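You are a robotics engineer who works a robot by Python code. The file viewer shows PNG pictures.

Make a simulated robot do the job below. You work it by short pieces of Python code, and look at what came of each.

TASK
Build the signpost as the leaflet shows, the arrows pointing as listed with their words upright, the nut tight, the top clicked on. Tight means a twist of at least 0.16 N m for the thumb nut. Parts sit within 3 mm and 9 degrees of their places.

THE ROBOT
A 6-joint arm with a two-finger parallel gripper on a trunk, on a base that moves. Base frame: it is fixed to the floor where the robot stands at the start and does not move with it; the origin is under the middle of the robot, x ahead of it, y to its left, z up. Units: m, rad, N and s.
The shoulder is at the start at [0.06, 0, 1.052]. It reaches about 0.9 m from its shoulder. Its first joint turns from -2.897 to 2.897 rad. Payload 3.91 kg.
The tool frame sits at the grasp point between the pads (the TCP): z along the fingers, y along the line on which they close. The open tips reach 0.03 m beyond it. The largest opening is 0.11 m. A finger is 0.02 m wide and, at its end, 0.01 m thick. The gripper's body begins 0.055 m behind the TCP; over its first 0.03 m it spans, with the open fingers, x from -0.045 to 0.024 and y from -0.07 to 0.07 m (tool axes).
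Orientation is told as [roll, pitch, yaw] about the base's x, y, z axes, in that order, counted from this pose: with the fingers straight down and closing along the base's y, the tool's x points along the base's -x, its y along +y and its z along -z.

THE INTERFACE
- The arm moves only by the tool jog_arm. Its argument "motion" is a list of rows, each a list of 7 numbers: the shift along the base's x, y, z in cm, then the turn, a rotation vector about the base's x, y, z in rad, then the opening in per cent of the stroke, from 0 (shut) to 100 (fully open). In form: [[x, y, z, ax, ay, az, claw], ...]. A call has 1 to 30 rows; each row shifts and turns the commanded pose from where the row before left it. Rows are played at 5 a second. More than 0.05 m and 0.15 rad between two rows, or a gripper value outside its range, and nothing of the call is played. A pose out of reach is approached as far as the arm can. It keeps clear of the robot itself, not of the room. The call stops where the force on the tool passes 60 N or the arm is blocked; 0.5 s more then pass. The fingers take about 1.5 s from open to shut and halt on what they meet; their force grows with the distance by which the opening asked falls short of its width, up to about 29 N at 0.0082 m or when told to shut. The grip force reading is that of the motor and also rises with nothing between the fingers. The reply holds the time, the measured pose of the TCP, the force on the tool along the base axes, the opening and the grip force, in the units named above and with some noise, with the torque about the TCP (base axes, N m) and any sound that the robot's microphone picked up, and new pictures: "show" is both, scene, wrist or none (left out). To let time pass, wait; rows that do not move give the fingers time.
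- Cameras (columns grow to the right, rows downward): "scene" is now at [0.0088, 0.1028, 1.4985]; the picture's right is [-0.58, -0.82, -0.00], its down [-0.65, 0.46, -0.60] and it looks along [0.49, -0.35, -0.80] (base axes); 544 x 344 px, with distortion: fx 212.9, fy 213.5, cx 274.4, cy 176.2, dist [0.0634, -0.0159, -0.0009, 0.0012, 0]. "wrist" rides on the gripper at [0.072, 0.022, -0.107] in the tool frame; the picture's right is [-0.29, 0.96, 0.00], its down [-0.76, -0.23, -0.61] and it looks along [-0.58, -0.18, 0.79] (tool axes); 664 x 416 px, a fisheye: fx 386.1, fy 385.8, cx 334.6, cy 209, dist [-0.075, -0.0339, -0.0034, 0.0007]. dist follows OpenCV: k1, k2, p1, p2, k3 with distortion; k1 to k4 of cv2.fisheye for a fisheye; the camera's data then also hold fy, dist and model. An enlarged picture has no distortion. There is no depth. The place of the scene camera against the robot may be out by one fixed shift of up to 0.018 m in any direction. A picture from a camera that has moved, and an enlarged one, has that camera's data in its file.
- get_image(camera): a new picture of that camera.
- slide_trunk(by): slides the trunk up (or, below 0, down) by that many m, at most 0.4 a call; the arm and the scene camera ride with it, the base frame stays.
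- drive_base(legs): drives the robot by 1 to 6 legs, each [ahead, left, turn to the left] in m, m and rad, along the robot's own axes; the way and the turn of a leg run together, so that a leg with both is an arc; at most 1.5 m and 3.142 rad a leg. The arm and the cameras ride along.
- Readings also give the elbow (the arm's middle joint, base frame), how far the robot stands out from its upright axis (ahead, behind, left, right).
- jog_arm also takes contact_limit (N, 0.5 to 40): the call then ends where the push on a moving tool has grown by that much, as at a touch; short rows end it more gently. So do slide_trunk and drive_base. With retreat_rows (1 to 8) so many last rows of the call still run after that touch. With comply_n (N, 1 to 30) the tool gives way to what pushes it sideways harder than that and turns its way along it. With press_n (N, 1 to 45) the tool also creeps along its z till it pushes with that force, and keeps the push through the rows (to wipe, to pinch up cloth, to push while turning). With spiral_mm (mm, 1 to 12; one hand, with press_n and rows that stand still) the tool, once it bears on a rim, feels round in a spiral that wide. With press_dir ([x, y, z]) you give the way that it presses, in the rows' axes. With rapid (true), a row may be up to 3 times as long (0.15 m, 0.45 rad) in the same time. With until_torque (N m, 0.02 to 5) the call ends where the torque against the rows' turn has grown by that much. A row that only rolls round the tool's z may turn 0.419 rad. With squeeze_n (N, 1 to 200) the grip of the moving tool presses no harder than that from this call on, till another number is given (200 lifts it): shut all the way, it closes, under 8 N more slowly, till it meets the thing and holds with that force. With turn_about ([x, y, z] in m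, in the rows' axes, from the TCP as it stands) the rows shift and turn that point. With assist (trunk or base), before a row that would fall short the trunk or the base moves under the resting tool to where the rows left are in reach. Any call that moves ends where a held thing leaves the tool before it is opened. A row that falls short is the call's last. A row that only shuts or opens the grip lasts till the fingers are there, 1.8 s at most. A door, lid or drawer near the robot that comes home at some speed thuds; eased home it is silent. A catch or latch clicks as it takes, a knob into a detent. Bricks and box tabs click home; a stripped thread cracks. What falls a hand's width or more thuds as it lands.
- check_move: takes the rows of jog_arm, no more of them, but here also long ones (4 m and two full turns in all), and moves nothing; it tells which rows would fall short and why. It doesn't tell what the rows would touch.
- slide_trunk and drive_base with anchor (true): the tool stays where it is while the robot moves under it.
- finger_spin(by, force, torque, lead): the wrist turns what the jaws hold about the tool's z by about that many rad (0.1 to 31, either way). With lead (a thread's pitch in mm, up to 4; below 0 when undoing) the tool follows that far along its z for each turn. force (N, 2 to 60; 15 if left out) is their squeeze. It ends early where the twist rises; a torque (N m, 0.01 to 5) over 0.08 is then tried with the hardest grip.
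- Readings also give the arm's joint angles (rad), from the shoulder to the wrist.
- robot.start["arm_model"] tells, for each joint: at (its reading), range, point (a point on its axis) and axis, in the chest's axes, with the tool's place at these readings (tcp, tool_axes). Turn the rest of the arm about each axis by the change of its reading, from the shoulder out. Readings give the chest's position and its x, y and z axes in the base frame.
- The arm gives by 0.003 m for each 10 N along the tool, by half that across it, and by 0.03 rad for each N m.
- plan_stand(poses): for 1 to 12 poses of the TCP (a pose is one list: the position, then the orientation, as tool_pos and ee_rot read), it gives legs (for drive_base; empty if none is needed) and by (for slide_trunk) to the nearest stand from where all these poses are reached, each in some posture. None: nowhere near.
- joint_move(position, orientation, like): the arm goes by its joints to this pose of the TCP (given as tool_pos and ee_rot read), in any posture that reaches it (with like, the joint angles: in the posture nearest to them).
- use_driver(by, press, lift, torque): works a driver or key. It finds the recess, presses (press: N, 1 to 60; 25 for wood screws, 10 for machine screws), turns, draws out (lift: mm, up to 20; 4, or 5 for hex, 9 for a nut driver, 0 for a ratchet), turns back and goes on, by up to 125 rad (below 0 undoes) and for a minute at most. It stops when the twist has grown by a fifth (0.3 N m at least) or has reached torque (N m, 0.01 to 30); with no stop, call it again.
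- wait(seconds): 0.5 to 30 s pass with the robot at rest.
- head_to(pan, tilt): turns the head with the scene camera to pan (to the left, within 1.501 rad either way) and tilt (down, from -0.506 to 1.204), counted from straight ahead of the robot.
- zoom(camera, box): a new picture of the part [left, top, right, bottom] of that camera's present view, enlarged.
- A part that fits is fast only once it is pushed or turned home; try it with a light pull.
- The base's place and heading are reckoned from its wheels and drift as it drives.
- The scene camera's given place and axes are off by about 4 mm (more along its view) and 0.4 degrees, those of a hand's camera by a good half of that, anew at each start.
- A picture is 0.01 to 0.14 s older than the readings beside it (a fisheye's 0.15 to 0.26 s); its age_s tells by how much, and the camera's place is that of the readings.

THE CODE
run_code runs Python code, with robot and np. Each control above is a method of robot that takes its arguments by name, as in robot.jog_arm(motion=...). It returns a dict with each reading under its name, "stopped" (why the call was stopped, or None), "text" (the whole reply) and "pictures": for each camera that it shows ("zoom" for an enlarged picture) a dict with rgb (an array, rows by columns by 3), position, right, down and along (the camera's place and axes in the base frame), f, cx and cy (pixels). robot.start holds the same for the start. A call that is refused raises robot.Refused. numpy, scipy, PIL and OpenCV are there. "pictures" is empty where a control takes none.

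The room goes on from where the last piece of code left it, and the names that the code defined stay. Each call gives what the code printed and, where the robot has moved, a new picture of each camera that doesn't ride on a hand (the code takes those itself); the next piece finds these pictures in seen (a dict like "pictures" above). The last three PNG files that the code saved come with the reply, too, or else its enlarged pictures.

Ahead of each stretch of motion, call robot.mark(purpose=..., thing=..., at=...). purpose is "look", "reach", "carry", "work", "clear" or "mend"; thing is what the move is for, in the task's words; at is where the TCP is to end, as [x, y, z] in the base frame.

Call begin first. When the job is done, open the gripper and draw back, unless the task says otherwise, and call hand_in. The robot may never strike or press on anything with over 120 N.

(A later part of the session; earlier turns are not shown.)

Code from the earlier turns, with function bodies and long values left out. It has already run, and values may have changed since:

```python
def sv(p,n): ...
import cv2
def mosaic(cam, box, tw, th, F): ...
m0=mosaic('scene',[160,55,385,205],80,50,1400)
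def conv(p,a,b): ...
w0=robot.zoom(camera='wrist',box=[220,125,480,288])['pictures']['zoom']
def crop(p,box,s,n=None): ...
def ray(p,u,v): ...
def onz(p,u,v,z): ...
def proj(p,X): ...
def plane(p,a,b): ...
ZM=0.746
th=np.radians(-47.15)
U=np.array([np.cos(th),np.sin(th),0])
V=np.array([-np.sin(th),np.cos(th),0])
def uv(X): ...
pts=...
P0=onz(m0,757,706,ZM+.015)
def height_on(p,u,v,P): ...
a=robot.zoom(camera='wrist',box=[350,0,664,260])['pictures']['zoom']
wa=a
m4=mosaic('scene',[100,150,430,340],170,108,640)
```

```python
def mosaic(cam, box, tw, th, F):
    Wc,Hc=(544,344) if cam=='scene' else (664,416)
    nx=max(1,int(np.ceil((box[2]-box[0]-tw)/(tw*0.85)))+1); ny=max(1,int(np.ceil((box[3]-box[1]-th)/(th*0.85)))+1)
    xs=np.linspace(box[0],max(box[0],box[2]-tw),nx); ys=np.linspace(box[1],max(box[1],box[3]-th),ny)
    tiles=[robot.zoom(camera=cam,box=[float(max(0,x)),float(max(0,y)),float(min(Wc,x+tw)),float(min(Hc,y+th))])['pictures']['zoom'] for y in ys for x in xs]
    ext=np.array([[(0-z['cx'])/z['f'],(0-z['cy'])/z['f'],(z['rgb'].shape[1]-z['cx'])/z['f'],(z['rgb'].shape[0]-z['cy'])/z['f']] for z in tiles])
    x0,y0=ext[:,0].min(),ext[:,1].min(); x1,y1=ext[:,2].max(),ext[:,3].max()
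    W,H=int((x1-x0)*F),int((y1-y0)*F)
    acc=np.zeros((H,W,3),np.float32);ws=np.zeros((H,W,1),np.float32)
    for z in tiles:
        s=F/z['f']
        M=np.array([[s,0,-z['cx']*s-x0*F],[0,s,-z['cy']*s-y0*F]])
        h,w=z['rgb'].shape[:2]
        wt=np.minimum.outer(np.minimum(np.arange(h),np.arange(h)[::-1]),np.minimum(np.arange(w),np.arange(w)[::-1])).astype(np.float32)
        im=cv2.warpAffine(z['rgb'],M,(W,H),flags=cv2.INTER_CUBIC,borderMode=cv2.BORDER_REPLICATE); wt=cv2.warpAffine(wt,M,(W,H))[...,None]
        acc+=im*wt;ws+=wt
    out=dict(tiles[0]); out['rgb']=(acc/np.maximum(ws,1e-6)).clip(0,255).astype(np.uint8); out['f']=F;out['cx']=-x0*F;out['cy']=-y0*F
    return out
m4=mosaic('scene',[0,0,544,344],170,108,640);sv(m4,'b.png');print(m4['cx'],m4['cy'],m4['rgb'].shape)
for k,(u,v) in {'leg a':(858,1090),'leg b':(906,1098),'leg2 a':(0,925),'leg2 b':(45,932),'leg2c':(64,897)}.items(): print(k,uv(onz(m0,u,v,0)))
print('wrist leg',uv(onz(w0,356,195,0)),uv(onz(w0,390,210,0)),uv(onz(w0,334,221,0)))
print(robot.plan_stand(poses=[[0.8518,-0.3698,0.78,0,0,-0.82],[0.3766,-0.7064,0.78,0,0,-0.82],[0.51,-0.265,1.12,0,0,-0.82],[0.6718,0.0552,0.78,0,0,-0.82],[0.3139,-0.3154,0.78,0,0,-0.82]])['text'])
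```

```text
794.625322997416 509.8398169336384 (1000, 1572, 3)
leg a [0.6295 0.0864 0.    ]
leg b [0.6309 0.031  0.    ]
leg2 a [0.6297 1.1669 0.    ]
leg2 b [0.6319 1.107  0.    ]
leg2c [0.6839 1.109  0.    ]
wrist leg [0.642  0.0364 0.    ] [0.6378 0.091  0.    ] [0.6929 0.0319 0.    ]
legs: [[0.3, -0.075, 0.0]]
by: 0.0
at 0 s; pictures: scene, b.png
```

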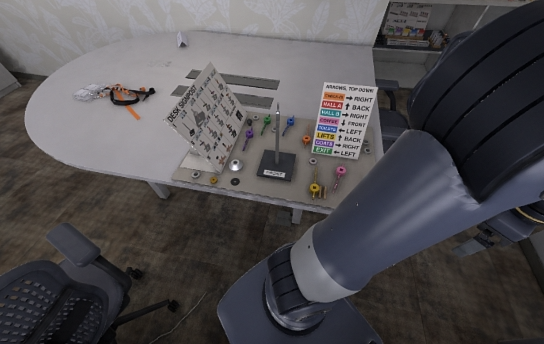

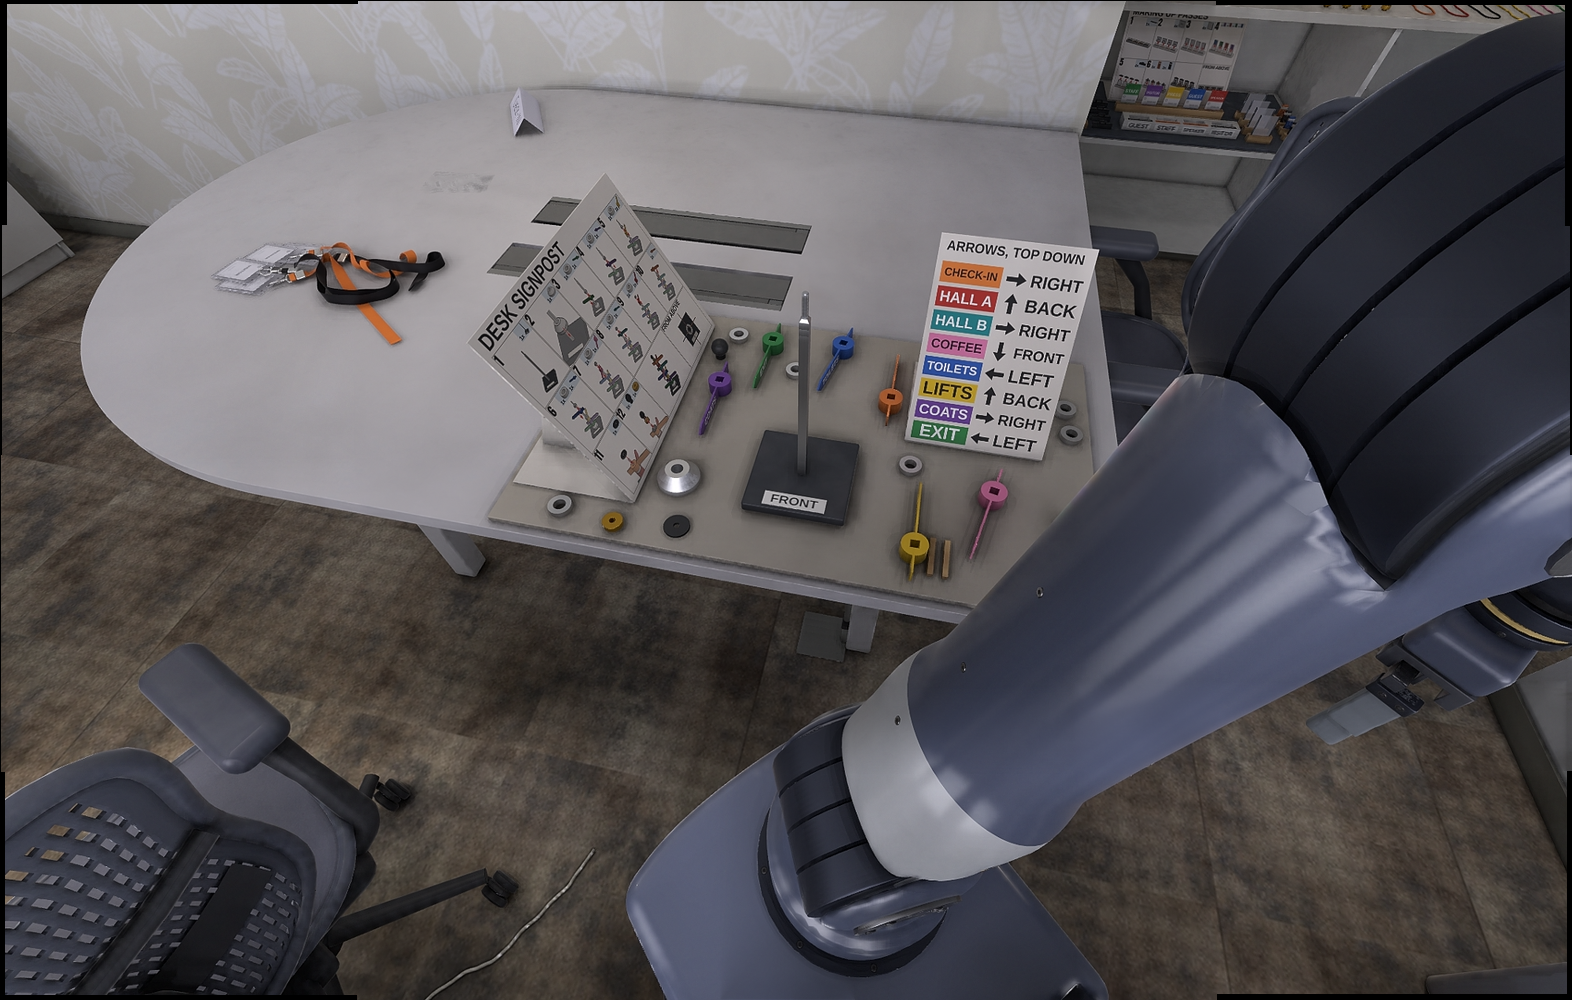

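```python
for z in (0.886,):
  for q in [(628,895),(650,850),(700,805),(780,750),(830,712),(655,975),(1000,868),(1105,990),(758,850),(860,975),(950,915)]:
    print(q,np.round(onz(m4,*q,z),3))
print('wall',[uv(onz(m4,*q,0)) for q in [(1490,690),(1572,860),(1430,985)]])
print('wall wrist',[uv(onz(wa,q[0]/1.5,q[1]/1.5,0)) for q in [(180,10),(445,320)]])
print('chair',[uv(onz(m4,*q,0)) for q in [(400,795),(505,888)]],[uv(onz(m4,*q,0.65)) for q in [(200,645),(288,730)]], 'cable',uv(onz(m4,592,850,0)))
print('platform in wrist')
for q in [(690,430),(545,490),(450,870),(520,915),(650,640)]:
    d=ray(wa,q[0]/1.5,q[1]/1.5); t=(-0.13-wa['position'][1])/d[1]; print(q,np.round(wa['position']+t*d,3))
g=mosaic('scene',[440,195,544,265],52,33,2000);sv(g,'a.png')
```

```text
(628, 895) [0.139 0.179 0.886]
(650, 850) [0.158 0.149 0.886]
(700, 805) [0.165 0.096 0.886]
(780, 750) [0.163 0.011 0.886]
(830, 712) [ 0.164 -0.049  0.886]
(655, 975) [0.079 0.186 0.886]
(1000, 868) [-0.024 -0.085  0.886]
(1105, 990) [-0.129 -0.09   0.886]
(758, 850) [0.105 0.073 0.886]
(860, 975) [-0.013  0.057  0.886]
(950, 915) [-0.025 -0.028  0.886]
wall [array([ 0.8398, -1.448 ,  0.    ]), array([ 0.4701, -1.4569, -0.    ]), array([ 0.1809, -1.0902,  0.    ])]
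wall wrist [array([-0.413, -0.556,  0.   ]), array([-0.4379, -0.0256,  0.    ])]
chair [array([0.0874, 0.9946, 0.    ]), array([-0.0287,  0.6859, -0.    ])] [array([0.1425, 0.9905, 0.65  ]), array([0.0617, 0.7863, 0.65  ])] cable [0.0721 0.54   0.    ]
platform in wrist
(690, 430) [-0.136 -0.13   0.907]
(545, 490) [-0.127 -0.13   0.847]
(450, 870) [ 0.109 -0.13   0.848]
(520, 915) [ 0.101 -0.13   0.916]
(650, 640) [-0.067 -0.13   0.924]
at 0 s; pictures: a.png
```

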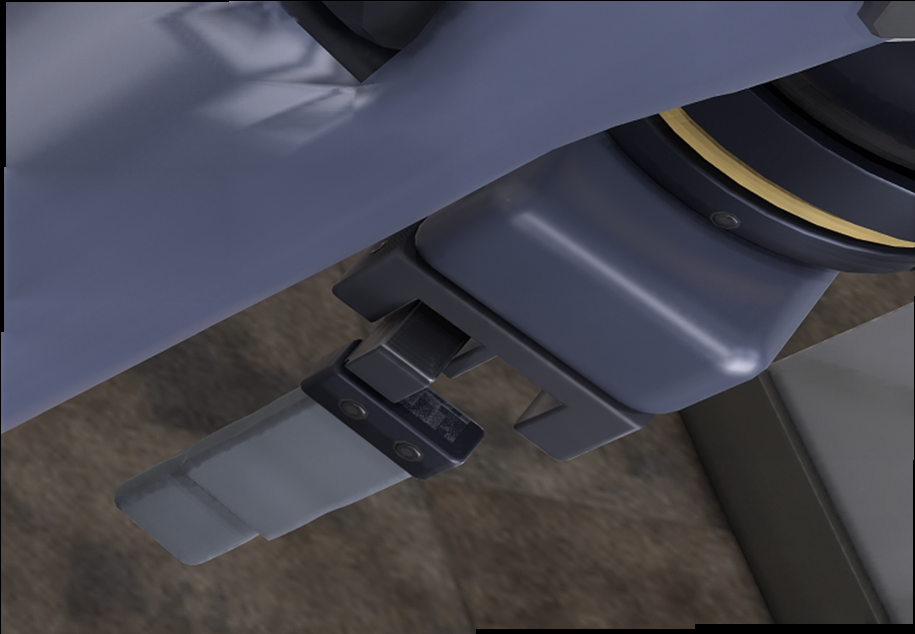

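```python
from scipy.spatial.transform import Rotation as Rot
from scipy.optimize import least_squares
AM=robot.start['arm_model']
q0=np.array(AM['at']);JP=np.array(AM['point']);JA=np.array(AM['axis'],float);JR=np.array(AM['range'])
T0=np.eye(4);T0[:3,:3]=np.array(AM['tool_axes']).T;T0[:3,3]=AM['tcp']
def rotm(a,t):
    a=a/np.linalg.norm(a);K=np.array([[0,-a[2],a[1]],[a[2],0,-a[0]],[-a[1],a[0],0]]);return np.eye(3)+np.sin(t)*K+(1-np.cos(t))*K@K
def fk(q,C):
    T=C.copy();pts=[];axs=[]
    for i in range(7):
        pts.append(T[:3,:3]@JP[i]+T[:3,3]);axs.append(T[:3,:3]@JA[i])
        if i==2: continue
        R=rotm(JA[i],q[i]-q0[i]);E=np.eye(4);E[:3,:3]=R;E[:3,3]=JP[i]-R@JP[i];T=T@E
    return T@T0,np.array(pts),np.array(axs)
IDX=[0,1,3,4,5,6]
def ik(p,R,C,q,it=60):
    q=np.array(q,float)
    for _ in range(it):
        T,pts,axs=fk(q,C);e=np.r_[p-T[:3,3],0.3*Rot.from_matrix(R@T[:3,:3].T).as_rotvec()]
        if np.linalg.norm(e)<2e-5: break
        J=np.array([np.r_[np.cross(axs[i],T[:3,3]-pts[i]),0.3*axs[i]] for i in IDX]).T
        d=J.T@np.linalg.solve(J@J.T+1e-5*np.eye(6),e);m=np.abs(d).max()
        q[IDX]+=d*min(1,0.4/m)
    return q,np.linalg.norm(e)
RT=np.array([U,V,[0,0,1]]).T   # table axes -> base
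def W(u,v,z): return RT@np.array([u,v,z])
def chest(u,v,z,hd):
    C=np.eye(4);C[:3,:3]=rotm(np.array([0,0,1.]),hd);C[:3,3]=W(u,v,z);return C
def Rtool(az,t,top):
    # az: way the tool points (deg, table frame), t: tilt from straight down; top: camera on the far/upper side
    a=np.radians(az);t=np.radians(t);h=np.array([np.cos(a),np.sin(a),0]);zz=np.array([0,0,1.])
    z=h*np.sin(t)-zz*np.cos(t);x=(h*np.cos(t)+zz*np.sin(t))*(1 if top else -1)
    return RT@np.array([x,np.cross(z,x),z]).T
def allik(p,R,C):
    out=[]
    az=np.arctan2(*(C[:3,:3].T@(p-C[:3,3])-[0.06,0,0])[[1,0]])
    for s in ([0,1.2,0],[1.5,1,-1.5],[-1.5,1,1.5],[1.5,1,1.5],[-1.5,1,-1.5],[0,1.2,2.5],[0,-.5,0],[0,-.5,2.5]):
        q,e=ik(p,R,C,[-az,0.8,0,1.5]+s)
        if e<1e-3:
            q=(q+np.pi)%(2*np.pi)-np.pi
            for qq in (q,np.r_[q[:4],(q[4]+2*np.pi)%(2*np.pi)-np.pi,-q[5],(q[6]+2*np.pi)%(2*np.pi)-np.pi]):
                if all(JR[i,0]<=qq[i]<=JR[i,1] for i in IDX) and not any(np.abs(qq-o).max()<.02 for o in out): out.append(qq)
    return out
def segd(a,b,c,d,n=40):
    P=a+np.linspace(0,1,n)[:,None]*(b-a);e=d-c;t=np.clip((P-c)@e/(e@e),0,1);return np.linalg.norm(P-(c+t[:,None]*e),axis=1).min()
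C0=np.eye(4);C0[:3,3]=[0,0,1.0519]
print(fk(robot.start['joint angles'],C0)[0])
cases={'cone':((.508,.378,.75),0,50,1),'green':((.775,.308,.757),0,15,0),'purple':((.652,.369,.757),0,15,0),'blue':((.79,.191,.757),-11,10,0),
's7':((.414,-.127,.75),0,50,1),'s3':((.416,.53,.75),0,50,1),'s4':((.599,.035,.75),30,50,1),'s6':((.715,-.21,.75),10,50,1),'s5':((.774,-.204,.75),10,50,1),'s1':((.85,.373,.75),-10,50,1),'s2':((.776,.252,.75),-45,50,1),
'ball':((.789,.392,.768),0,0,0),'orange':((.695,.081,.757),0,0,0),'nut':((.406,.444,.75),0,0,0),'wash':((.418,.352,.75),0,0,0),
'postL':((.541,.1935,.77),-80,50,1),'postLhi':((.541,.1935,1.09),-80,50,1),'postR':((.541,.1935,.81),80,50,1),'postRhi':((.541,.1935,1.09),80,50,1),'posttop':((.541,.1935,1.12),0,0,0),'pink':((.48,.1935,.925),0,15,0),'pinkhi':((.48,.1935,1.1),0,15,0)}
pa,pb=W(.541,.1935,.76),W(.541,.1935,1.073)
for st in [(0.15,0.15,1.14),(0.15,0.10,1.14)]:
    C=chest(*st,th);print(st)
    for k,(p,az,t,top) in cases.items():
        R=Rtool(az,t,top);P=W(*p)-R[:,2]*0.023
        s=allik(P,R,C)
        if not s: print(' ',k,'none');continue
        T,pts,_=fk(s[0],C)
        print(' ',k,[np.round(x[IDX],2).tolist() for x in s],'wrist',uv(pts[5]).round(2),'post-dist upper %.3f fore %.3f'%(segd(pts[1],pts[3],pa,pb),segd(pts[3],pts[5],pa,pb)))
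```

```text
[[-9.99999824e-01 -3.23223904e-07 -9.17068026e-04 -8.65524752e-02]
 [ 2.76506735e-07  9.99999620e-01 -9.59285995e-04 -3.78899468e-01]
 [ 9.17068109e-04 -9.59285867e-04 -9.99999444e-01  1.03590034e+00]
 [ 0.00000000e+00  0.00000000e+00  0.00000000e+00  1.00000000e+00]]
(0.15, 0.15, 1.14)
  cone [[-1.08, 1.43, 1.91, -2.2, 0.98, 0.22], [-1.08, 1.43, 1.91, 0.95, -0.98, -2.92]] wrist [0.33 0.38 0.9 ] post-dist upper 0.291 fore 0.278
  green [[-0.3, 1.32, 1.16, -0.19, 0.42, 0.46]] wrist [0.72 0.31 0.98] post-dist upper 0.180 fore 0.129
  purple [[-0.52, 1.21, 1.51, -0.59, 0.23, 1.08], [-0.52, 1.21, 1.51, 2.55, -0.23, -2.06]] wrist [0.59 0.37 0.98] post-dist upper 0.230 fore 0.157
  blue [[-0.09, 1.33, 1.1, -0.09, 0.54, 0.36]] wrist [0.75 0.2  0.98] post-dist upper 0.170 fore 0.118
  s7 [[1.47, 1.42, 1.86, 1.79, 0.9, -0.18], [1.47, 1.42, 1.86, -1.35, -0.9, 2.96]] wrist [ 0.24 -0.13  0.9 ] post-dist upper 0.340 fore 0.440
  s3 [[-1.49, 1.4, 1.57, -1.51, 0.87, -0.22], [-1.49, 1.4, 1.57, 1.63, -0.87, 2.92]] wrist [0.24 0.53 0.9 ] post-dist upper 0.336 fore 0.440
  s4 [[0.71, 1.4, 1.78, 1.94, 0.89, -0.04]] wrist [ 0.45 -0.05  0.9 ] post-dist upper 0.275 fore 0.263
  s6 [[0.87, 1.49, 1.09, 1.55, 0.72, 0.76], [0.87, 1.49, 1.09, -1.59, -0.72, -2.38]] wrist [ 0.54 -0.24  0.9 ] post-dist upper 0.295 fore 0.353
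  s5 [[0.78, 1.55, 0.92, 1.49, 0.68, 0.94], [0.78, 1.55, 0.92, -1.65, -0.68, -2.2]] wrist [ 0.6  -0.23  0.9 ] post-dist upper 0.277 fore 0.324
  s1 [[-0.5, 1.52, 1.01, -1.82, 0.51, -0.82], [-0.5, 1.52, 1.01, 1.33, -0.51, 2.32]] wrist [0.68 0.4  0.9 ] post-dist upper 0.161 fore 0.157
  s2 [[-0.47, 1.47, 1.16, -1.43, 0.83, -0.68], [-0.47, 1.47, 1.16, 1.71, -0.83, 2.46]] wrist [0.65 0.38 0.9 ] post-dist upper 0.165 fore 0.147
  ball [[-0.4, 1.48, 0.66, 0.0, 1.0, 0.4]] wrist [0.79 0.39 1.  ] post-dist upper 0.149 fore 0.153
  orange [[0.14, 1.24, 1.33, 0.0, 0.56, -0.14]] wrist [0.69 0.08 0.98] post-dist upper 0.209 fore 0.142
  nut [[-0.98, 1.16, 1.8, -0.0, 0.18, 0.98]] wrist [0.41 0.44 0.98] post-dist upper 0.299 fore 0.280
  wash [[-0.77, 1.16, 1.99, 0.03, -0.01, 0.75], [-0.77, 1.16, 1.99, -0.42, -0.0, 1.19], [-0.77, 1.16, 1.99, 2.73, 0.0, -1.96], [-0.77, 1.16, 1.99, -2.01, 0.0, 2.78], [-0.77, 1.16, 1.99, 1.13, -0.0, -0.36]] wrist [0.42 0.35 0.98] post-dist upper 0.273 fore 0.201
  postL [[-0.62, 1.34, 1.65, -1.02, 0.95, -0.17], [-0.62, 1.34, 1.65, 2.12, -0.95, 2.97]] wrist [0.51 0.37 0.92] post-dist upper 0.221 fore 0.170
  postLhi [[-0.62, 0.46, 1.82, -0.78, 1.4, -0.76], [-0.62, 0.46, 1.82, 2.36, -1.4, 2.38]] wrist [0.51 0.37 1.24] post-dist upper 0.337 fore 0.239
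  postR [[0.41, 1.22, 1.85, 1.28, 0.89, 0.09]] wrist [0.51 0.02 0.96] post-dist upper 0.249 fore 0.175
  postRhi [[0.41, 0.37, 1.96, 0.91, 1.25, 0.84], [0.41, 0.37, 1.96, -2.24, -1.25, -2.31]] wrist [0.51 0.02 1.24] post-dist upper 0.339 fore 0.239
  posttop [[-0.13, 0.17, 1.79, 0.0, 1.18, 0.13]] wrist [0.54 0.19 1.35] post-dist upper 0.340 fore 0.275
  pink [[-0.2, 0.49, 2.35, -0.91, 0.07, 1.1], [-0.2, 0.49, 2.35, 2.24, -0.07, -2.04]] wrist [0.42 0.19 1.15] post-dist upper 0.333 fore 0.140
  pinkhi [[-0.2, -0.12, 2.15, -0.07, 0.85, 0.24]] wrist [0.42 0.19 1.32] post-dist upper 0.340 fore 0.275
(0.15, 0.1, 1.14)
  cone [[-1.15, 1.4, 1.8, -2.03, 0.9, 0.07]] wrist [0.33 0.38 0.9 ] post-dist upper 0.290 fore 0.278
  green [[-0.39, 1.35, 1.08, -0.21, 0.48, 0.57]] wrist [0.72 0.31 0.98] post-dist upper 0.171 fore 0.117
  purple [[-0.61, 1.24, 1.41, -0.5, 0.32, 1.08], [-0.61, 1.24, 1.41, 2.64, -0.32, -2.07]] wrist [0.59 0.37 0.98] post-dist upper 0.223 fore 0.147
  blue [[-0.18, 1.34, 1.07, -0.12, 0.57, 0.46]] wrist [0.75 0.2  0.98] post-dist upper 0.172 fore 0.116
  s7 [[1.44, 1.47, 1.98, 1.93, 0.95, -0.38], [1.44, 1.47, 1.98, -1.21, -0.95, 2.77]] wrist [ 0.24 -0.13  0.9 ] post-dist upper 0.350 fore 0.440
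  s3 [[-1.5, 1.42, 1.41, -1.38, 0.89, -0.41], [-1.5, 1.42, 1.41, 1.76, -0.89, 2.73]] wrist [0.24 0.53 0.9 ] post-dist upper 0.336 fore 0.419
  s4 [[0.57, 1.42, 1.85, 2.13, 0.94, -0.14], [0.57, 1.42, 1.85, -1.01, -0.94, 3.0]] wrist [ 0.45 -0.05  0.9 ] post-dist upper 0.283 fore 0.263
  s6 [[0.8, 1.45, 1.24, 1.75, 0.7, 0.59], [0.8, 1.45, 1.24, -1.4, -0.7, -2.55]] wrist [ 0.54 -0.24  0.9 ] post-dist upper 0.317 fore 0.379
  s5 [[0.71, 1.5, 1.08, 1.69, 0.64, 0.77], [0.71, 1.5, 1.08, -1.46, -0.64, -2.38]] wrist [ 0.6  -0.23  0.9 ] post-dist upper 0.301 fore 0.353
  s1 [[-0.57, 1.56, 0.88, -1.6, 0.55, -1.0], [-0.57, 1.56, 0.88, 1.54, -0.55, 2.14]] wrist [0.68 0.4  0.9 ] post-dist upper 0.140 fore 0.134
  s2 [[-0.56, 1.5, 1.06, -1.3, 0.89, -0.76], [-0.56, 1.5, 1.06, 1.84, -0.89, 2.38]] wrist [0.65 0.38 0.9 ] post-dist upper 0.149 fore 0.128
  ball [[-0.47, 1.55, 0.5, 0.0, 1.09, 0.47]] wrist [0.79 0.39 1.  ] post-dist upper 0.121 fore 0.121
  orange [[0.04, 1.24, 1.35, 0.0, 0.55, -0.04]] wrist [0.7  0.08 0.98] post-dist upper 0.220 fore 0.148
  nut [[-1.05, 1.18, 1.67, -0.0, 0.3, 1.05]] wrist [0.41 0.44 0.98] post-dist upper 0.296 fore 0.273
  wash [[-0.88, 1.15, 1.88, -0.0, 0.11, 0.88]] wrist [0.42 0.35 0.98] post-dist upper 0.276 fore 0.200
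  postL [[-0.72, 1.35, 1.55, -0.88, 1.02, -0.25], [-0.72, 1.35, 1.55, 2.26, -1.02, 2.9]] wrist [0.51 0.37 0.92] post-dist upper 0.216 fore 0.163
  postLhi [[-0.72, 0.53, 1.72, -0.72, 1.48, -0.73], [-0.72, 0.53, 1.72, 2.43, -1.48, 2.41]] wrist [0.51 0.37 1.24] post-dist upper 0.342 fore 0.239
  postR [[0.26, 1.22, 1.9, 1.47, 0.88, 0.03]] wrist [0.51 0.02 0.96] post-dist upper 0.254 fore 0.175
  postRhi [[0.26, 0.34, 2.01, 0.99, 1.15, 0.89], [0.26, 0.34, 2.01, -2.15, -1.15, -2.25]] wrist [0.51 0.02 1.24] post-dist upper 0.350 fore 0.239
  posttop [[-0.27, 0.2, 1.76, 0.0, 1.18, 0.27]] wrist [0.54 0.19 1.35] post-dist upper 0.350 fore 0.275
  pink [[-0.42, 0.51, 2.31, -0.88, 0.14, 1.28], [-0.42, 0.51, 2.31, 2.26, -0.14, -1.87]] wrist [0.42 0.19 1.15] post-dist upper 0.341 fore 0.140
  pinkhi [[-0.42, -0.07, 2.12, -0.14, 0.86, 0.49]] wrist [0.42 0.19 1.32] post-dist upper 0.350 fore 0.275
at 0 s; pictures: none, as the robot has not moved
```

```python
robot.mark(purpose='reach',thing='signpost parts on the table',at=[-0.16,-0.16,1.125])
r=robot.slide_trunk(by=0.088);print(r['text'])
r=robot.drive_base(legs=[[0.203,0.080,-0.82]]);print(r['text'])
robot.mark(purpose='look',thing='signpost parts on the table',at=[float(x) for x in r['tool_pos']])
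r=robot.head_to(pan=-0.15,tilt=1.03);print(r['text'])
print({a:b for a,b in r['pictures']['scene'].items() if a!='rgb'})
```

```text
clock: 1.6
tool_pos: [-0.0867, -0.3804, 1.1224]
ee_rot: [0.003, -0.001, -0.002]
ft_force: [-0.2, -0.2, -1.1]
moment: [-0.01, 0.0, 0.0]
grip_width: 0.11
finger_force: 0.1
joint angles: [1.939, 0.389, 0.0, 1.588, 0.0, 1.166, -1.939]
elbow: [0.0189, -0.1012, 1.4886]
trunk travel left (down, up): [-0.58, 0.01]
robot x, y, heading: [-0.0007, -0.0015, -0.003]
stands out: [0.296, 0.296, 0.296, 0.45]
chest position: [-0.0001, -0.0005, 1.1409]
chest axes: [[1.0, 0.0, 0.0006], [0.0, 1.0, 0.0003], [-0.0006, -0.0003, 1.0]]
head pan, tilt: [-0.616, 0.929]
clock: 4.2
tool_pos: [-0.1309, -0.1925, 1.1221]
ee_rot: [0.0, -0.001, -0.845]
ft_force: [0.2, 0.0, 0.0]
moment: [0.03, 0.02, 0.02]
grip_width: 0.11
finger_force: 0.0
joint angles: [1.941, 0.387, 0.0, 1.59, 0.0, 1.166, -1.941]
elbow: [0.1506, -0.0902, 1.4877]
trunk travel left (down, up): [-0.58, 0.01]
robot x, y, heading: [0.2093, -0.004, -0.847]
stands out: [0.296, 0.296, 0.296, 0.45]
chest position: [0.2111, -0.0067, 1.1398]
chest axes: [[0.6624, -0.7492, 0.0008], [0.7492, 0.6624, 0.0004], [-0.0008, 0.0003, 1.0]]
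head pan, tilt: [-0.618, 0.929]
clock: 5.5
tool_pos: [-0.1306, -0.1927, 1.1222]
ee_rot: [0.0, -0.001, -0.845]
ft_force: [-0.2, 0.2, 0.2]
moment: [0.01, -0.01, -0.01]
grip_width: 0.11
finger_force: 0.1
joint angles: [1.941, 0.387, 0.0, 1.588, 0.0, 1.166, -1.941]
elbow: [0.1506, -0.0902, 1.4877]
trunk travel left (down, up): [-0.58, 0.01]
robot x, y, heading: [0.2092, -0.0039, -0.847]
stands out: [0.296, 0.296, 0.296, 0.45]
chest position: [0.2112, -0.0067, 1.1398]
chest axes: [[0.6628, -0.7488, 0.0006], [0.7488, 0.6628, 0.0003], [-0.0007, 0.0002, 1.0]]
head pan, tilt: [-0.15, 1.028]
{'position': array([0.3271, 0.0739, 1.5783]), 'right': array([-8.396e-01, -5.433e-01, -4.000e-04]), 'down': array([-0.4649,  0.7188, -0.5169]), 'along': array([ 0.2811, -0.4338, -0.856 ]), 'f': 212.9, 'cx': 274.4, 'cy': 176.2, 'fy': 213.5, 'dist': array([ 0.0634, -0.0159, -0.0009,  0.0012,  0.    ]), 'model': 'radial', 'age_s': 0.027}
at 6 s; pictures: scene
```

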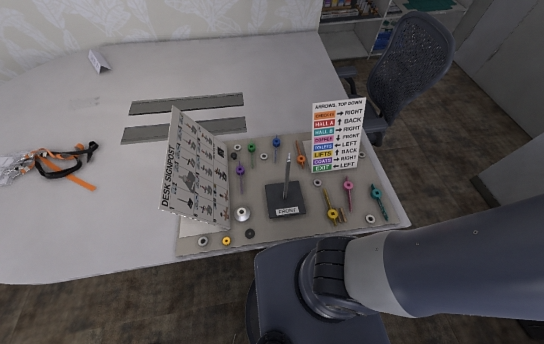

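```python
m5=mosaic('scene',[150,85,420,265],80,50,1400);sv(m5,'a.png');print(m5['cx'],m5['cy'],m5['rgb'].shape)
```

```text
804.9054054054054 595.6034897300267 (1177, 1741, 3)
at 6 s; pictures: a.png
```

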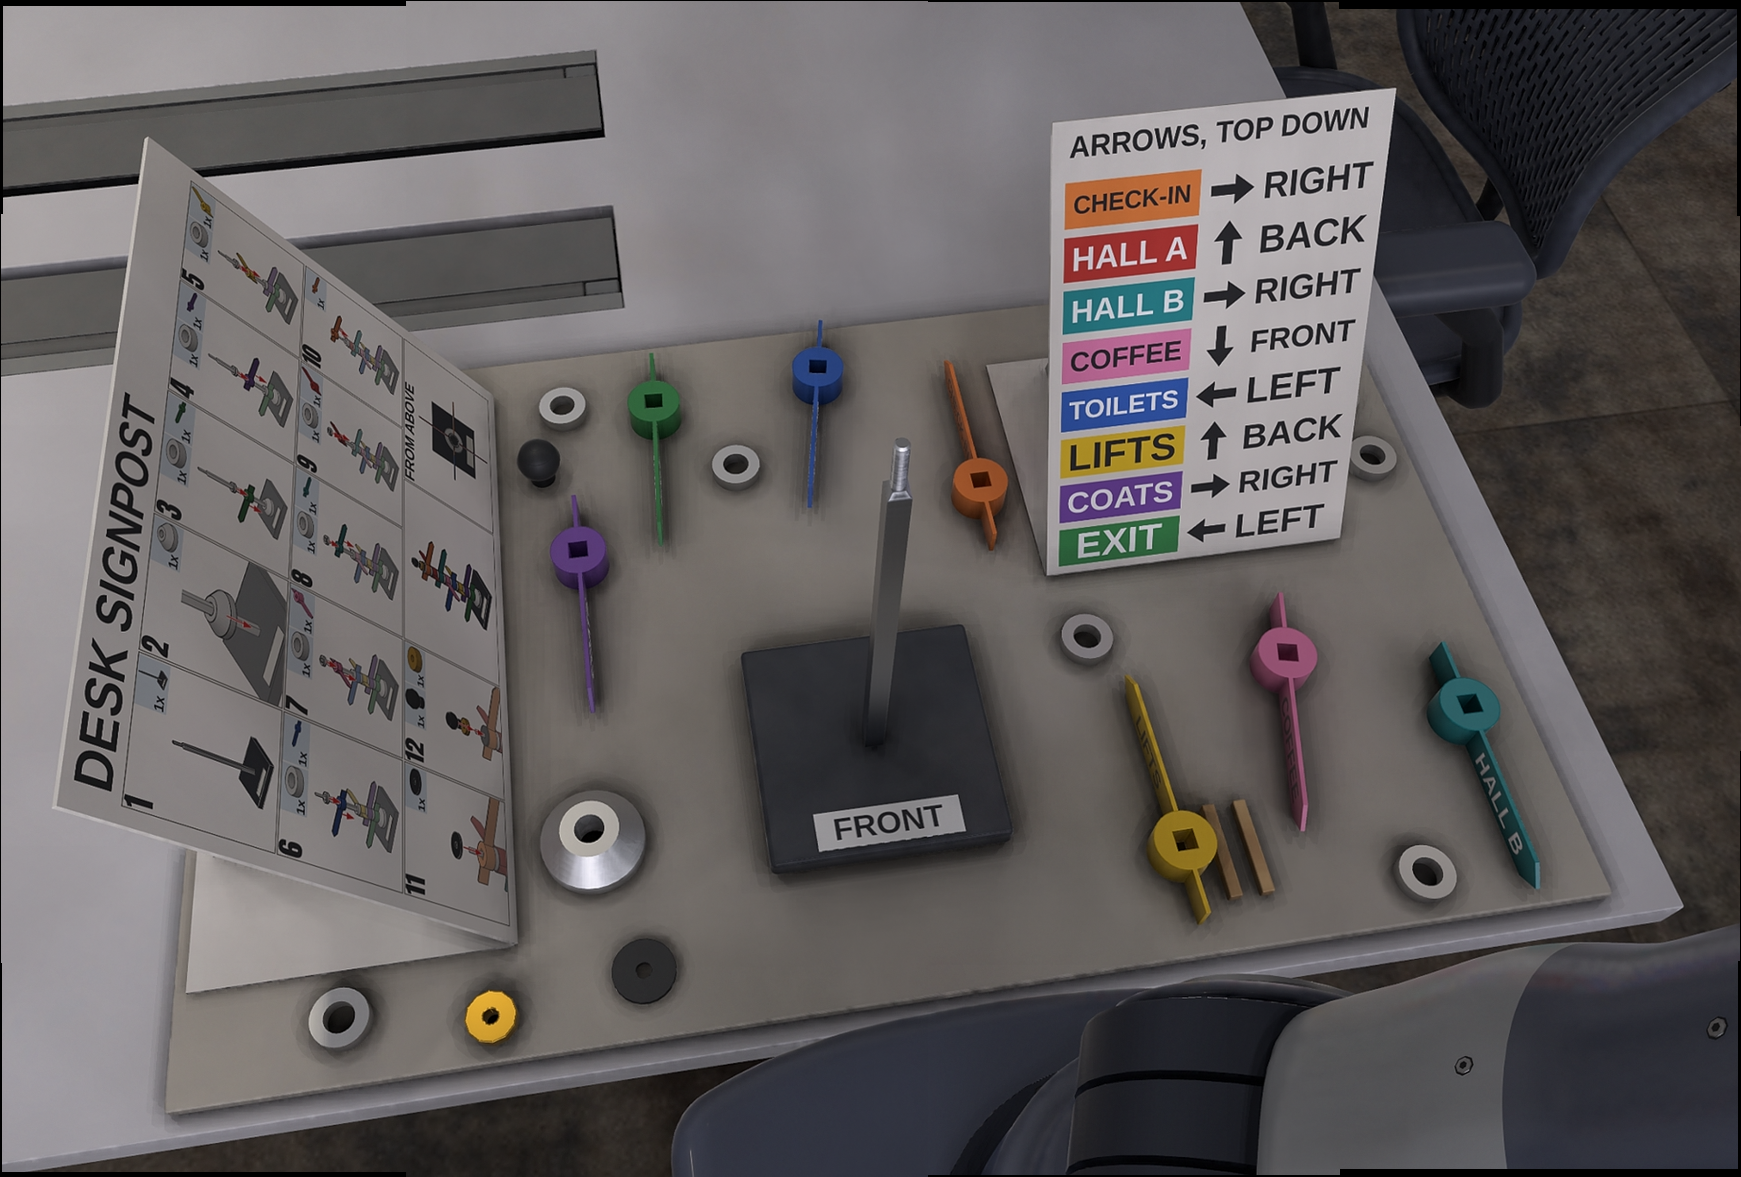

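```python
m6=mosaic('scene',[0,0,544,344],140,88,760);sv(m6,'a.png')
b=mosaic('scene',[290,135,395,235],40,26,2600);sv(b,'b.png');m7=b
```

```text
at 6 s; pictures: a.png, b.png
```

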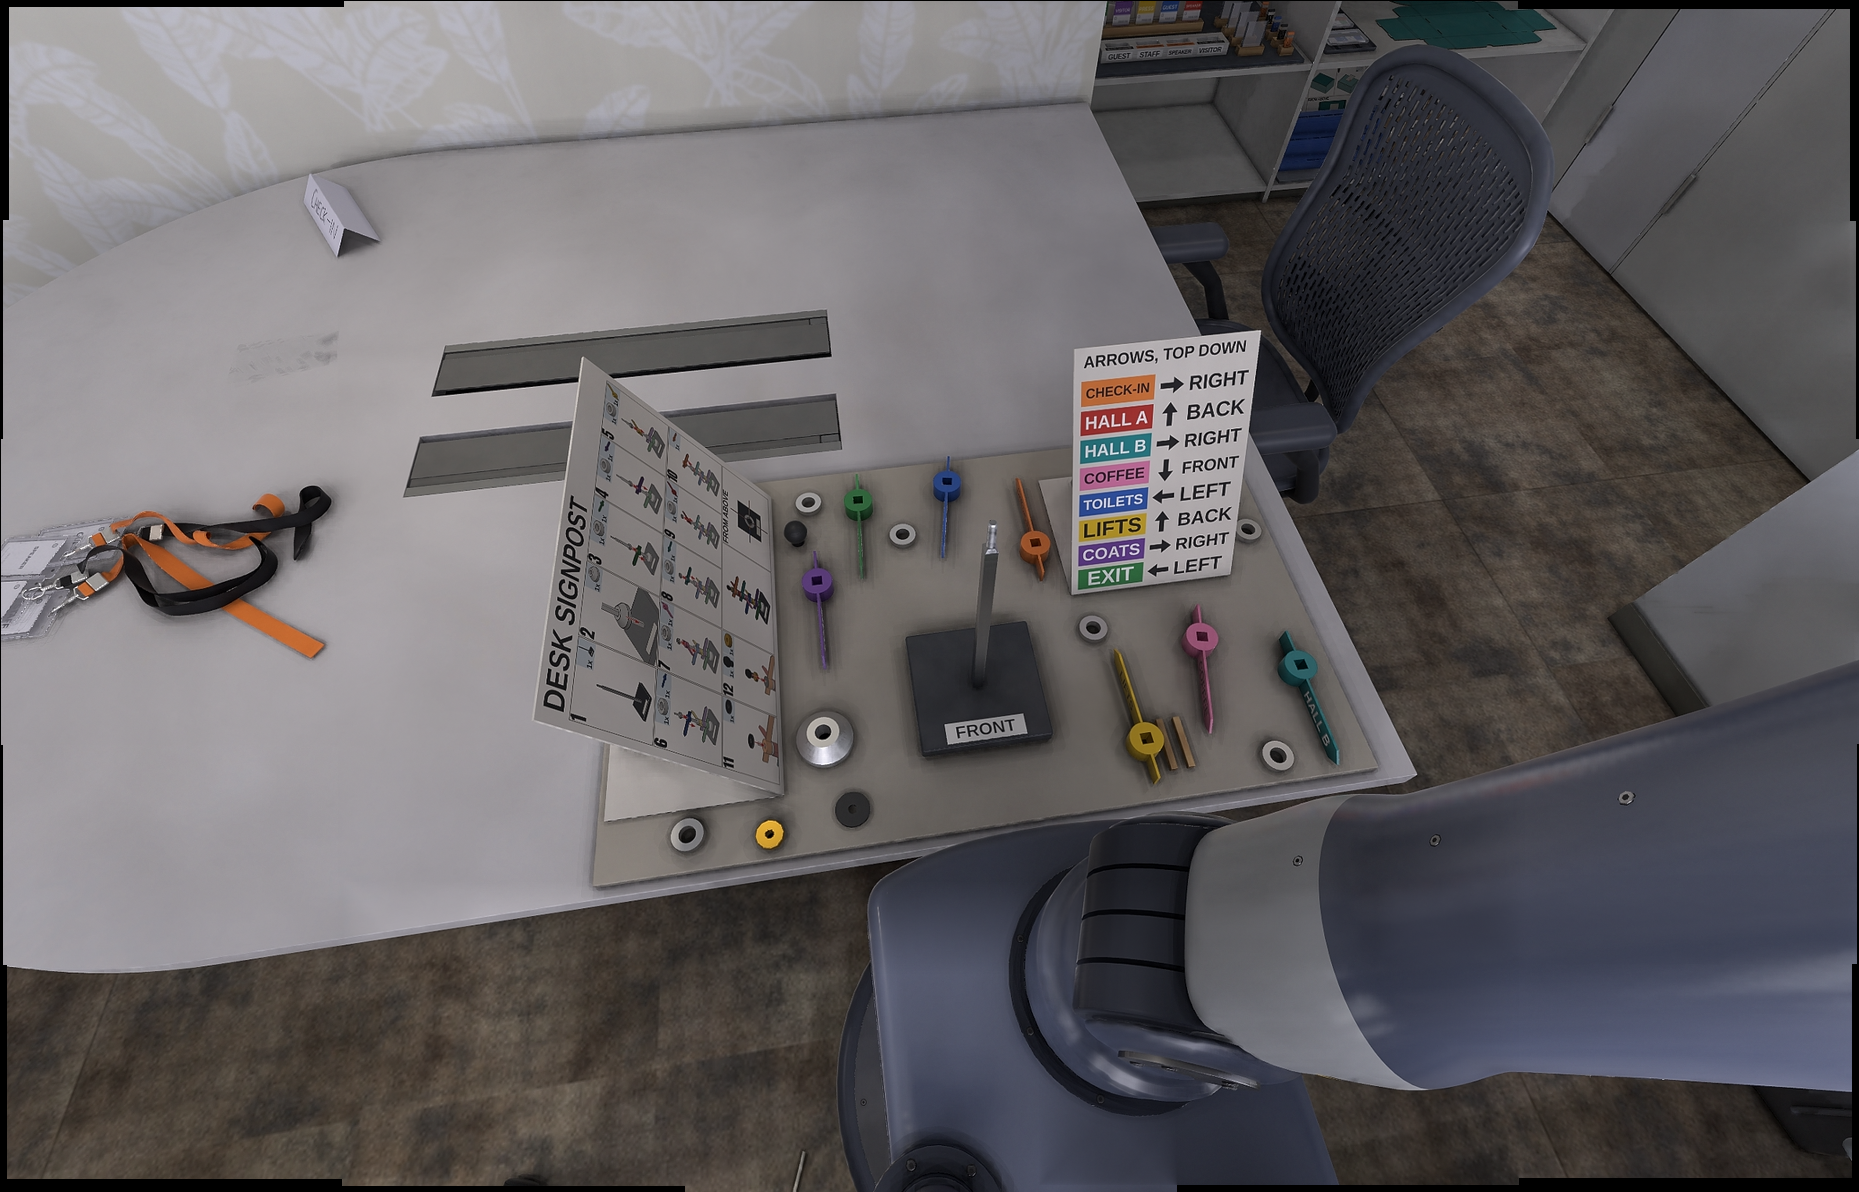

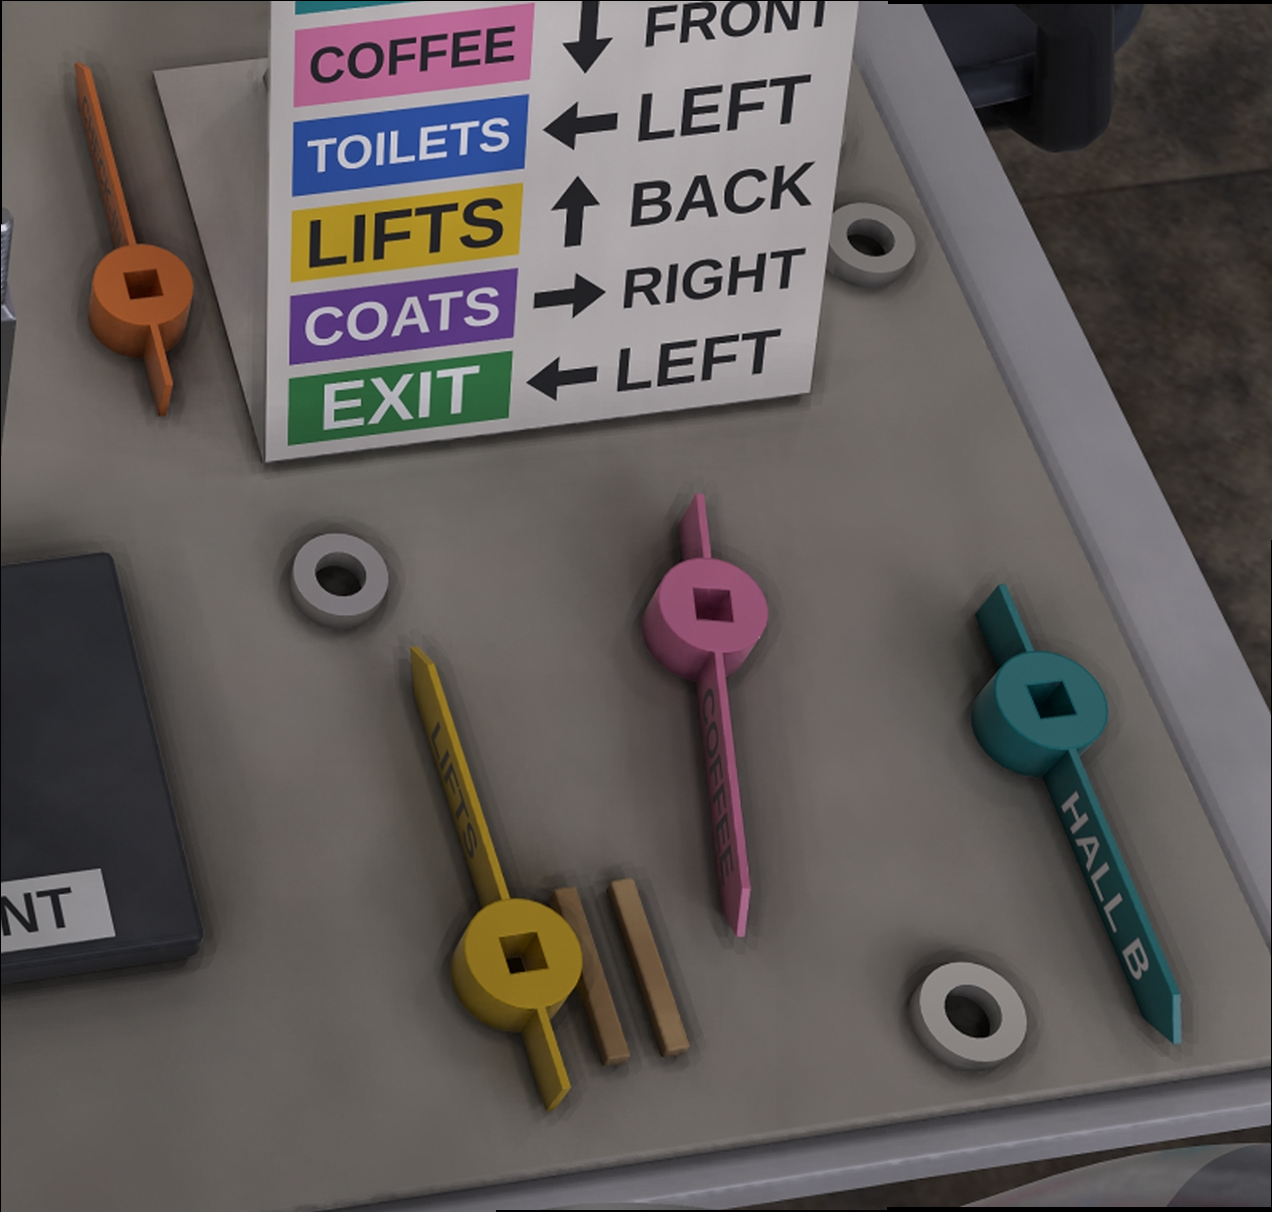

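```python
def getC(r):
    C=np.eye(4);C[:3,:3]=np.array(r['chest axes']).T;C[:3,3]=r['chest position'];return C
C=getC(r)
a=onz(m5,170,1110,ZM);b=onz(m5,1608,892,ZM);print(a,b,np.linalg.norm(a-b))
e=a-b;print('table heading',np.degrees(np.arctan2(e[1],e[0]))-90)
pts5={'post foot':(876,741,0.015),'base FL':(770,862,.015),'base FR':(1013,832,.015),'base BL':(741,654,.015),'base BR':(964,624,.015),
'cone':(589,828,.025),'nut':(491,1016,.01),'washer':(644,971,.003),'ball':(539,461,.025),
's1':(562,406,.01),'s2':(736,464,.01),'s3':(339,1018,.01),'s4':(1087,636,.01),'s6':(1373,455,.01),'s7':(1427,871,.01),
'purple':(578,549,.022),'purple tip':(592,709,.011),'green':(654,401,.022),'green tip':(660,542,.011),'blue':(818,366,.022),'blue tip':(810,506,.011),
'orange':(981,479,.022),'orange tip':(947,362,.011),'yellow':(1185,839,.022),'yellow tip':(1128,677,.011),'pink':(1288,652,.022),'pink tip':(1303,828,.011),'teal':(1469,703,.022),'teal tip':(1537,886,.011),
'leaf bl':(516,943,0),'leaf br':(493,399,0),'list bl':(1048,575,0),'list br':(1340,537,0),'listplate':(987,365,0.002),'matFL':(170,1110,0),'matFR':(1608,892,0)}
for k,(u,v,h) in pts5.items():
    X=onz(m5,u,v,ZM+h); print(k,uv(X),uv(onz(m0,*pts[k][:2],ZM+h)) if False else '')
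P5=onz(m5,876,741,ZM+.015);print(uv(height_on(m5,903,442,P5)),uv(height_on(m5,899,497,P5)))
# platform
ring=[(1060,875),(1022,915),(1009,965),(1018,1025),(1060,1080),(1110,1107),(1160,1114)]
for z in (0.96,0.98,1.0,1.02,1.04):
    Q=np.array([C[:3,:3].T@(onz(m6,*q,z)-C[:3,3]) for q in ring])[:,:2]
    s=np.linalg.lstsq(np.c_[2*Q,np.ones(len(Q))],(Q**2).sum(1),rcond=None)[0];print(z,s[:2],np.sqrt(s[2]+s[:2]@s[:2]))
    print('   ',[np.round(C[:3,:3].T@(onz(m6,*q,z)-C[:3,3]),3)[:2].tolist() for q in [(868,905),(880,880),(950,845),(1080,820),(880,1150),(1335,1180)]])
```

```text
[0.71792056 0.13494077 0.746     ] [ 0.06943478 -0.43744453  0.746     ] 0.8649616961572286
table heading -48.56679959499861
post foot [0.5392 0.179  0.761 ] 
base FL [0.4706 0.2591 0.761 ] 
base FR [0.4639 0.1078 0.761 ] 
base BL [0.6171 0.2549 0.761 ] 
base BR [0.6139 0.1034 0.761 ] 
cone [0.5076 0.3651 0.771 ] 
nut [0.408  0.4335 0.756 ] 
washer [0.4209 0.3434 0.749 ] 
ball [0.7922 0.3741 0.771 ] 
s1 [0.8519 0.3549 0.756 ] 
s2 [0.7763 0.2347 0.756 ] 
s3 [0.4221 0.5205 0.756 ] 
s4 [0.5932 0.0228 0.756 ] 
s6 [ 0.7038 -0.2247  0.756 ] 
s7 [ 0.3972 -0.137   0.756 ] 
purple [0.7144 0.3536 0.768 ] 
purple tip [0.5956 0.3567 0.757 ] 
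green [0.8348 0.2866 0.768 ] 
green tip [0.7177 0.2973 0.757 ] 
blue [0.8469 0.1614 0.768 ] 
blue tip [0.7297 0.1883 0.757 ] 
orange [0.7241 0.0657 0.768 ] 
orange tip [0.843  0.0622 0.757 ] 
yellow [0.4387 0.0069 0.768 ] 
yellow tip [0.5578 0.0049 0.757 ] 
pink [ 0.5523 -0.1007  0.768 ] 
pink tip [ 0.4367 -0.0716  0.757 ] 
teal [ 0.4963 -0.2027  0.768 ] 
teal tip [ 0.3763 -0.1987  0.757 ] 
leaf bl [0.4521 0.4178 0.746 ] 
leaf br [0.876  0.4067 0.746 ] 
list bl [0.6505 0.0329 0.746 ] 
list br [ 0.6455 -0.1803  0.746 ] 
listplate [0.8421 0.03   0.748 ] 
matFL [0.3893 0.6181 0.746 ] 
matFR [ 0.3679 -0.2466  0.746 ] 
[0.5396 0.1804 1.0749] [0.5394 0.1797 1.0321]
0.96 [ 0.0504589  -0.00048401] 0.08322646665397905
    [[0.128, 0.179], [0.145, 0.168], [0.163, 0.11], [0.167, 0.003], [-0.026, 0.187], [-0.086, -0.105]]
0.98 [0.04936783 0.00407116] 0.08053436034138069
    [[0.125, 0.178], [0.141, 0.167], [0.159, 0.111], [0.162, 0.007], [-0.024, 0.186], [-0.083, -0.097]]
1.0 [0.04827676 0.00862633] 0.07784225402878231
    [[0.121, 0.177], [0.137, 0.166], [0.154, 0.112], [0.158, 0.011], [-0.023, 0.184], [-0.079, -0.089]]
1.02 [0.04718568 0.0131815 ] 0.07515014771618389
    [[0.117, 0.176], [0.133, 0.166], [0.149, 0.113], [0.153, 0.016], [-0.022, 0.182], [-0.076, -0.081]]
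1.04 [0.04609461 0.01773668] 0.07245804140358558
    [[0.114, 0.174], [0.129, 0.165], [0.145, 0.114], [0.148, 0.02], [-0.02, 0.181], [-0.073, -0.073]]
at 6 s; pictures: none, as the robot has not moved
```

```python
th=np.radians(-48.57); U=np.array([np.cos(th),np.sin(th),0]); V=np.array([-np.sin(th),np.cos(th),0]);RT=np.array([U,V,[0,0,1]]).T
EST={k:RT.T@onz(m5,u,v,ZM+h) for k,(u,v,h) in pts5.items()}
for k,v in EST.items(): print(k,v.round(4))
RD=np.diag([-1.,1,-1])
def Rof(r): return Rot.from_euler('xyz',r['ee_rot']).as_matrix()@RD
def rpy(R): return Rot.from_matrix(R@RD.T).as_euler('xyz').tolist()
def pose(r): return np.array(r['tool_pos']),Rof(r)
print(Rof(r).round(3),fk(r['joint angles'],C)[0].round(4),r['tool_pos'])
g=robot.get_image(camera='wrist');print(g.keys())
def rows_from(poses,ops):
    rows=[]
    for (p0,R0),(p1,R1),o in zip(poses[:-1],poses[1:],ops):
        rows.append([*map(float,(p1-p0)*100),*map(float,Rot.from_matrix(R1@R0.T).as_rotvec()),float(np.clip(o/0.11*100,0,100))])
    return rows
qs=np.array(r['joint angles'])
for az,t in [(0,50),(0,45),(5,45),(-5,50)]:
    R=Rtool(az,t,1);P=W(EST['cone'][0],EST['cone'][1],0.751)-R[:,2]*0.026
    qh=[q for q in allik(P+[0,0,.2],R,C) if q[5]>0][0]
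    ps=[(lambda T:(T[:3,3],T[:3,:3]))(fk(qs+(qh-qs)*s,C)[0]) for s in np.linspace(0,1,20)]
    ps[0]=pose(r);ps+=[(P+[0,0,.2-.025*i],R) for i in range(1,9)]
    print(az,t,qh.round(2),robot.check_move(motion=rows_from(ps,[.08]*40))['text'])
```

```text
post foot [0.5346 0.1923 0.761 ]
base FL [0.4641 0.2706 0.761 ]
base FR [0.461  0.1193 0.761 ]
base BL [0.6106 0.2701 0.761 ]
base BR [0.6112 0.1186 0.761 ]
cone [0.4984 0.3776 0.771 ]
nut [0.3971 0.4435 0.756 ]
washer [0.4123 0.3537 0.749 ]
ball [0.7827 0.3936 0.771 ]
s1 [0.8428 0.3759 0.756 ]
s2 [0.7702 0.2539 0.756 ]
s3 [0.409  0.5308 0.756 ]
s4 [0.5924 0.0374 0.756 ]
s6 [ 0.7092 -0.2072  0.756 ]
s7 [ 0.4004 -0.1272  0.756 ]
purple [0.7054 0.3712 0.768 ]
purple tip [0.5866 0.3714 0.757 ]
green [0.8275 0.3072 0.768 ]
green tip [0.7101 0.315  0.757 ]
blue [0.8426 0.1824 0.768 ]
blue tip [0.7248 0.2063 0.757 ]
orange [0.7223 0.0836 0.768 ]
orange tip [0.8412 0.083  0.757 ]
yellow [0.4384 0.0177 0.768 ]
yellow tip [0.5576 0.0187 0.757 ]
pink [ 0.5547 -0.0869  0.768 ]
pink tip [ 0.4383 -0.0608  0.757 ]
teal [ 0.5011 -0.1904  0.768 ]
teal tip [ 0.3811 -0.1893  0.757 ]
leaf bl [0.4416 0.4289 0.746 ]
leaf br [0.8657 0.4282 0.746 ]
list bl [0.6495 0.049  0.746 ]
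list br [ 0.6498 -0.1642  0.746 ]
listplate [0.8411 0.0509 0.748 ]
matFL [0.3739 0.6276 0.746 ]
matFR [ 0.3739 -0.2374  0.746 ]
[[-0.664  0.748  0.001]
 [ 0.748  0.664 -0.001]
 [-0.001 -0.    -1.   ]] [[-6.6280e-01  7.4880e-01 -6.0000e-04 -1.2990e-01]
 [ 7.4880e-01  6.6280e-01 -1.0000e-04 -1.9300e-01]
 [ 3.0000e-04 -7.0000e-04 -1.0000e+00  1.1236e+00]
 [ 0.0000e+00  0.0000e+00  0.0000e+00  1.0000e+00]] [-0.1306, -0.1927, 1.1222]
dict_keys(['stopped', 'text', 'taken', 'pictures'])
0 50 [-1.09  0.71  0.    2.23 -1.89  0.8  -0.25] every row is in reach
0 45 [-1.04  0.66  0.    2.22 -1.82  0.68 -0.37] every row is in reach
5 45 [-1.01  0.65  0.    2.25 -1.98  0.66 -0.31] would fall short: row 24, 25, 26, 27 (row 24: the arm would meet the robot's body; short by 0.01 m and 0.0 rad; the last pose is in reach with the trunk moved by -0.1 m; with assist the robot looks for a place from which the rows are in reach)
-5 50 [-1.11  0.72  0.    2.19 -1.74  0.81 -0.3 ] every row is in reach
at 6 s; pictures: scene
```

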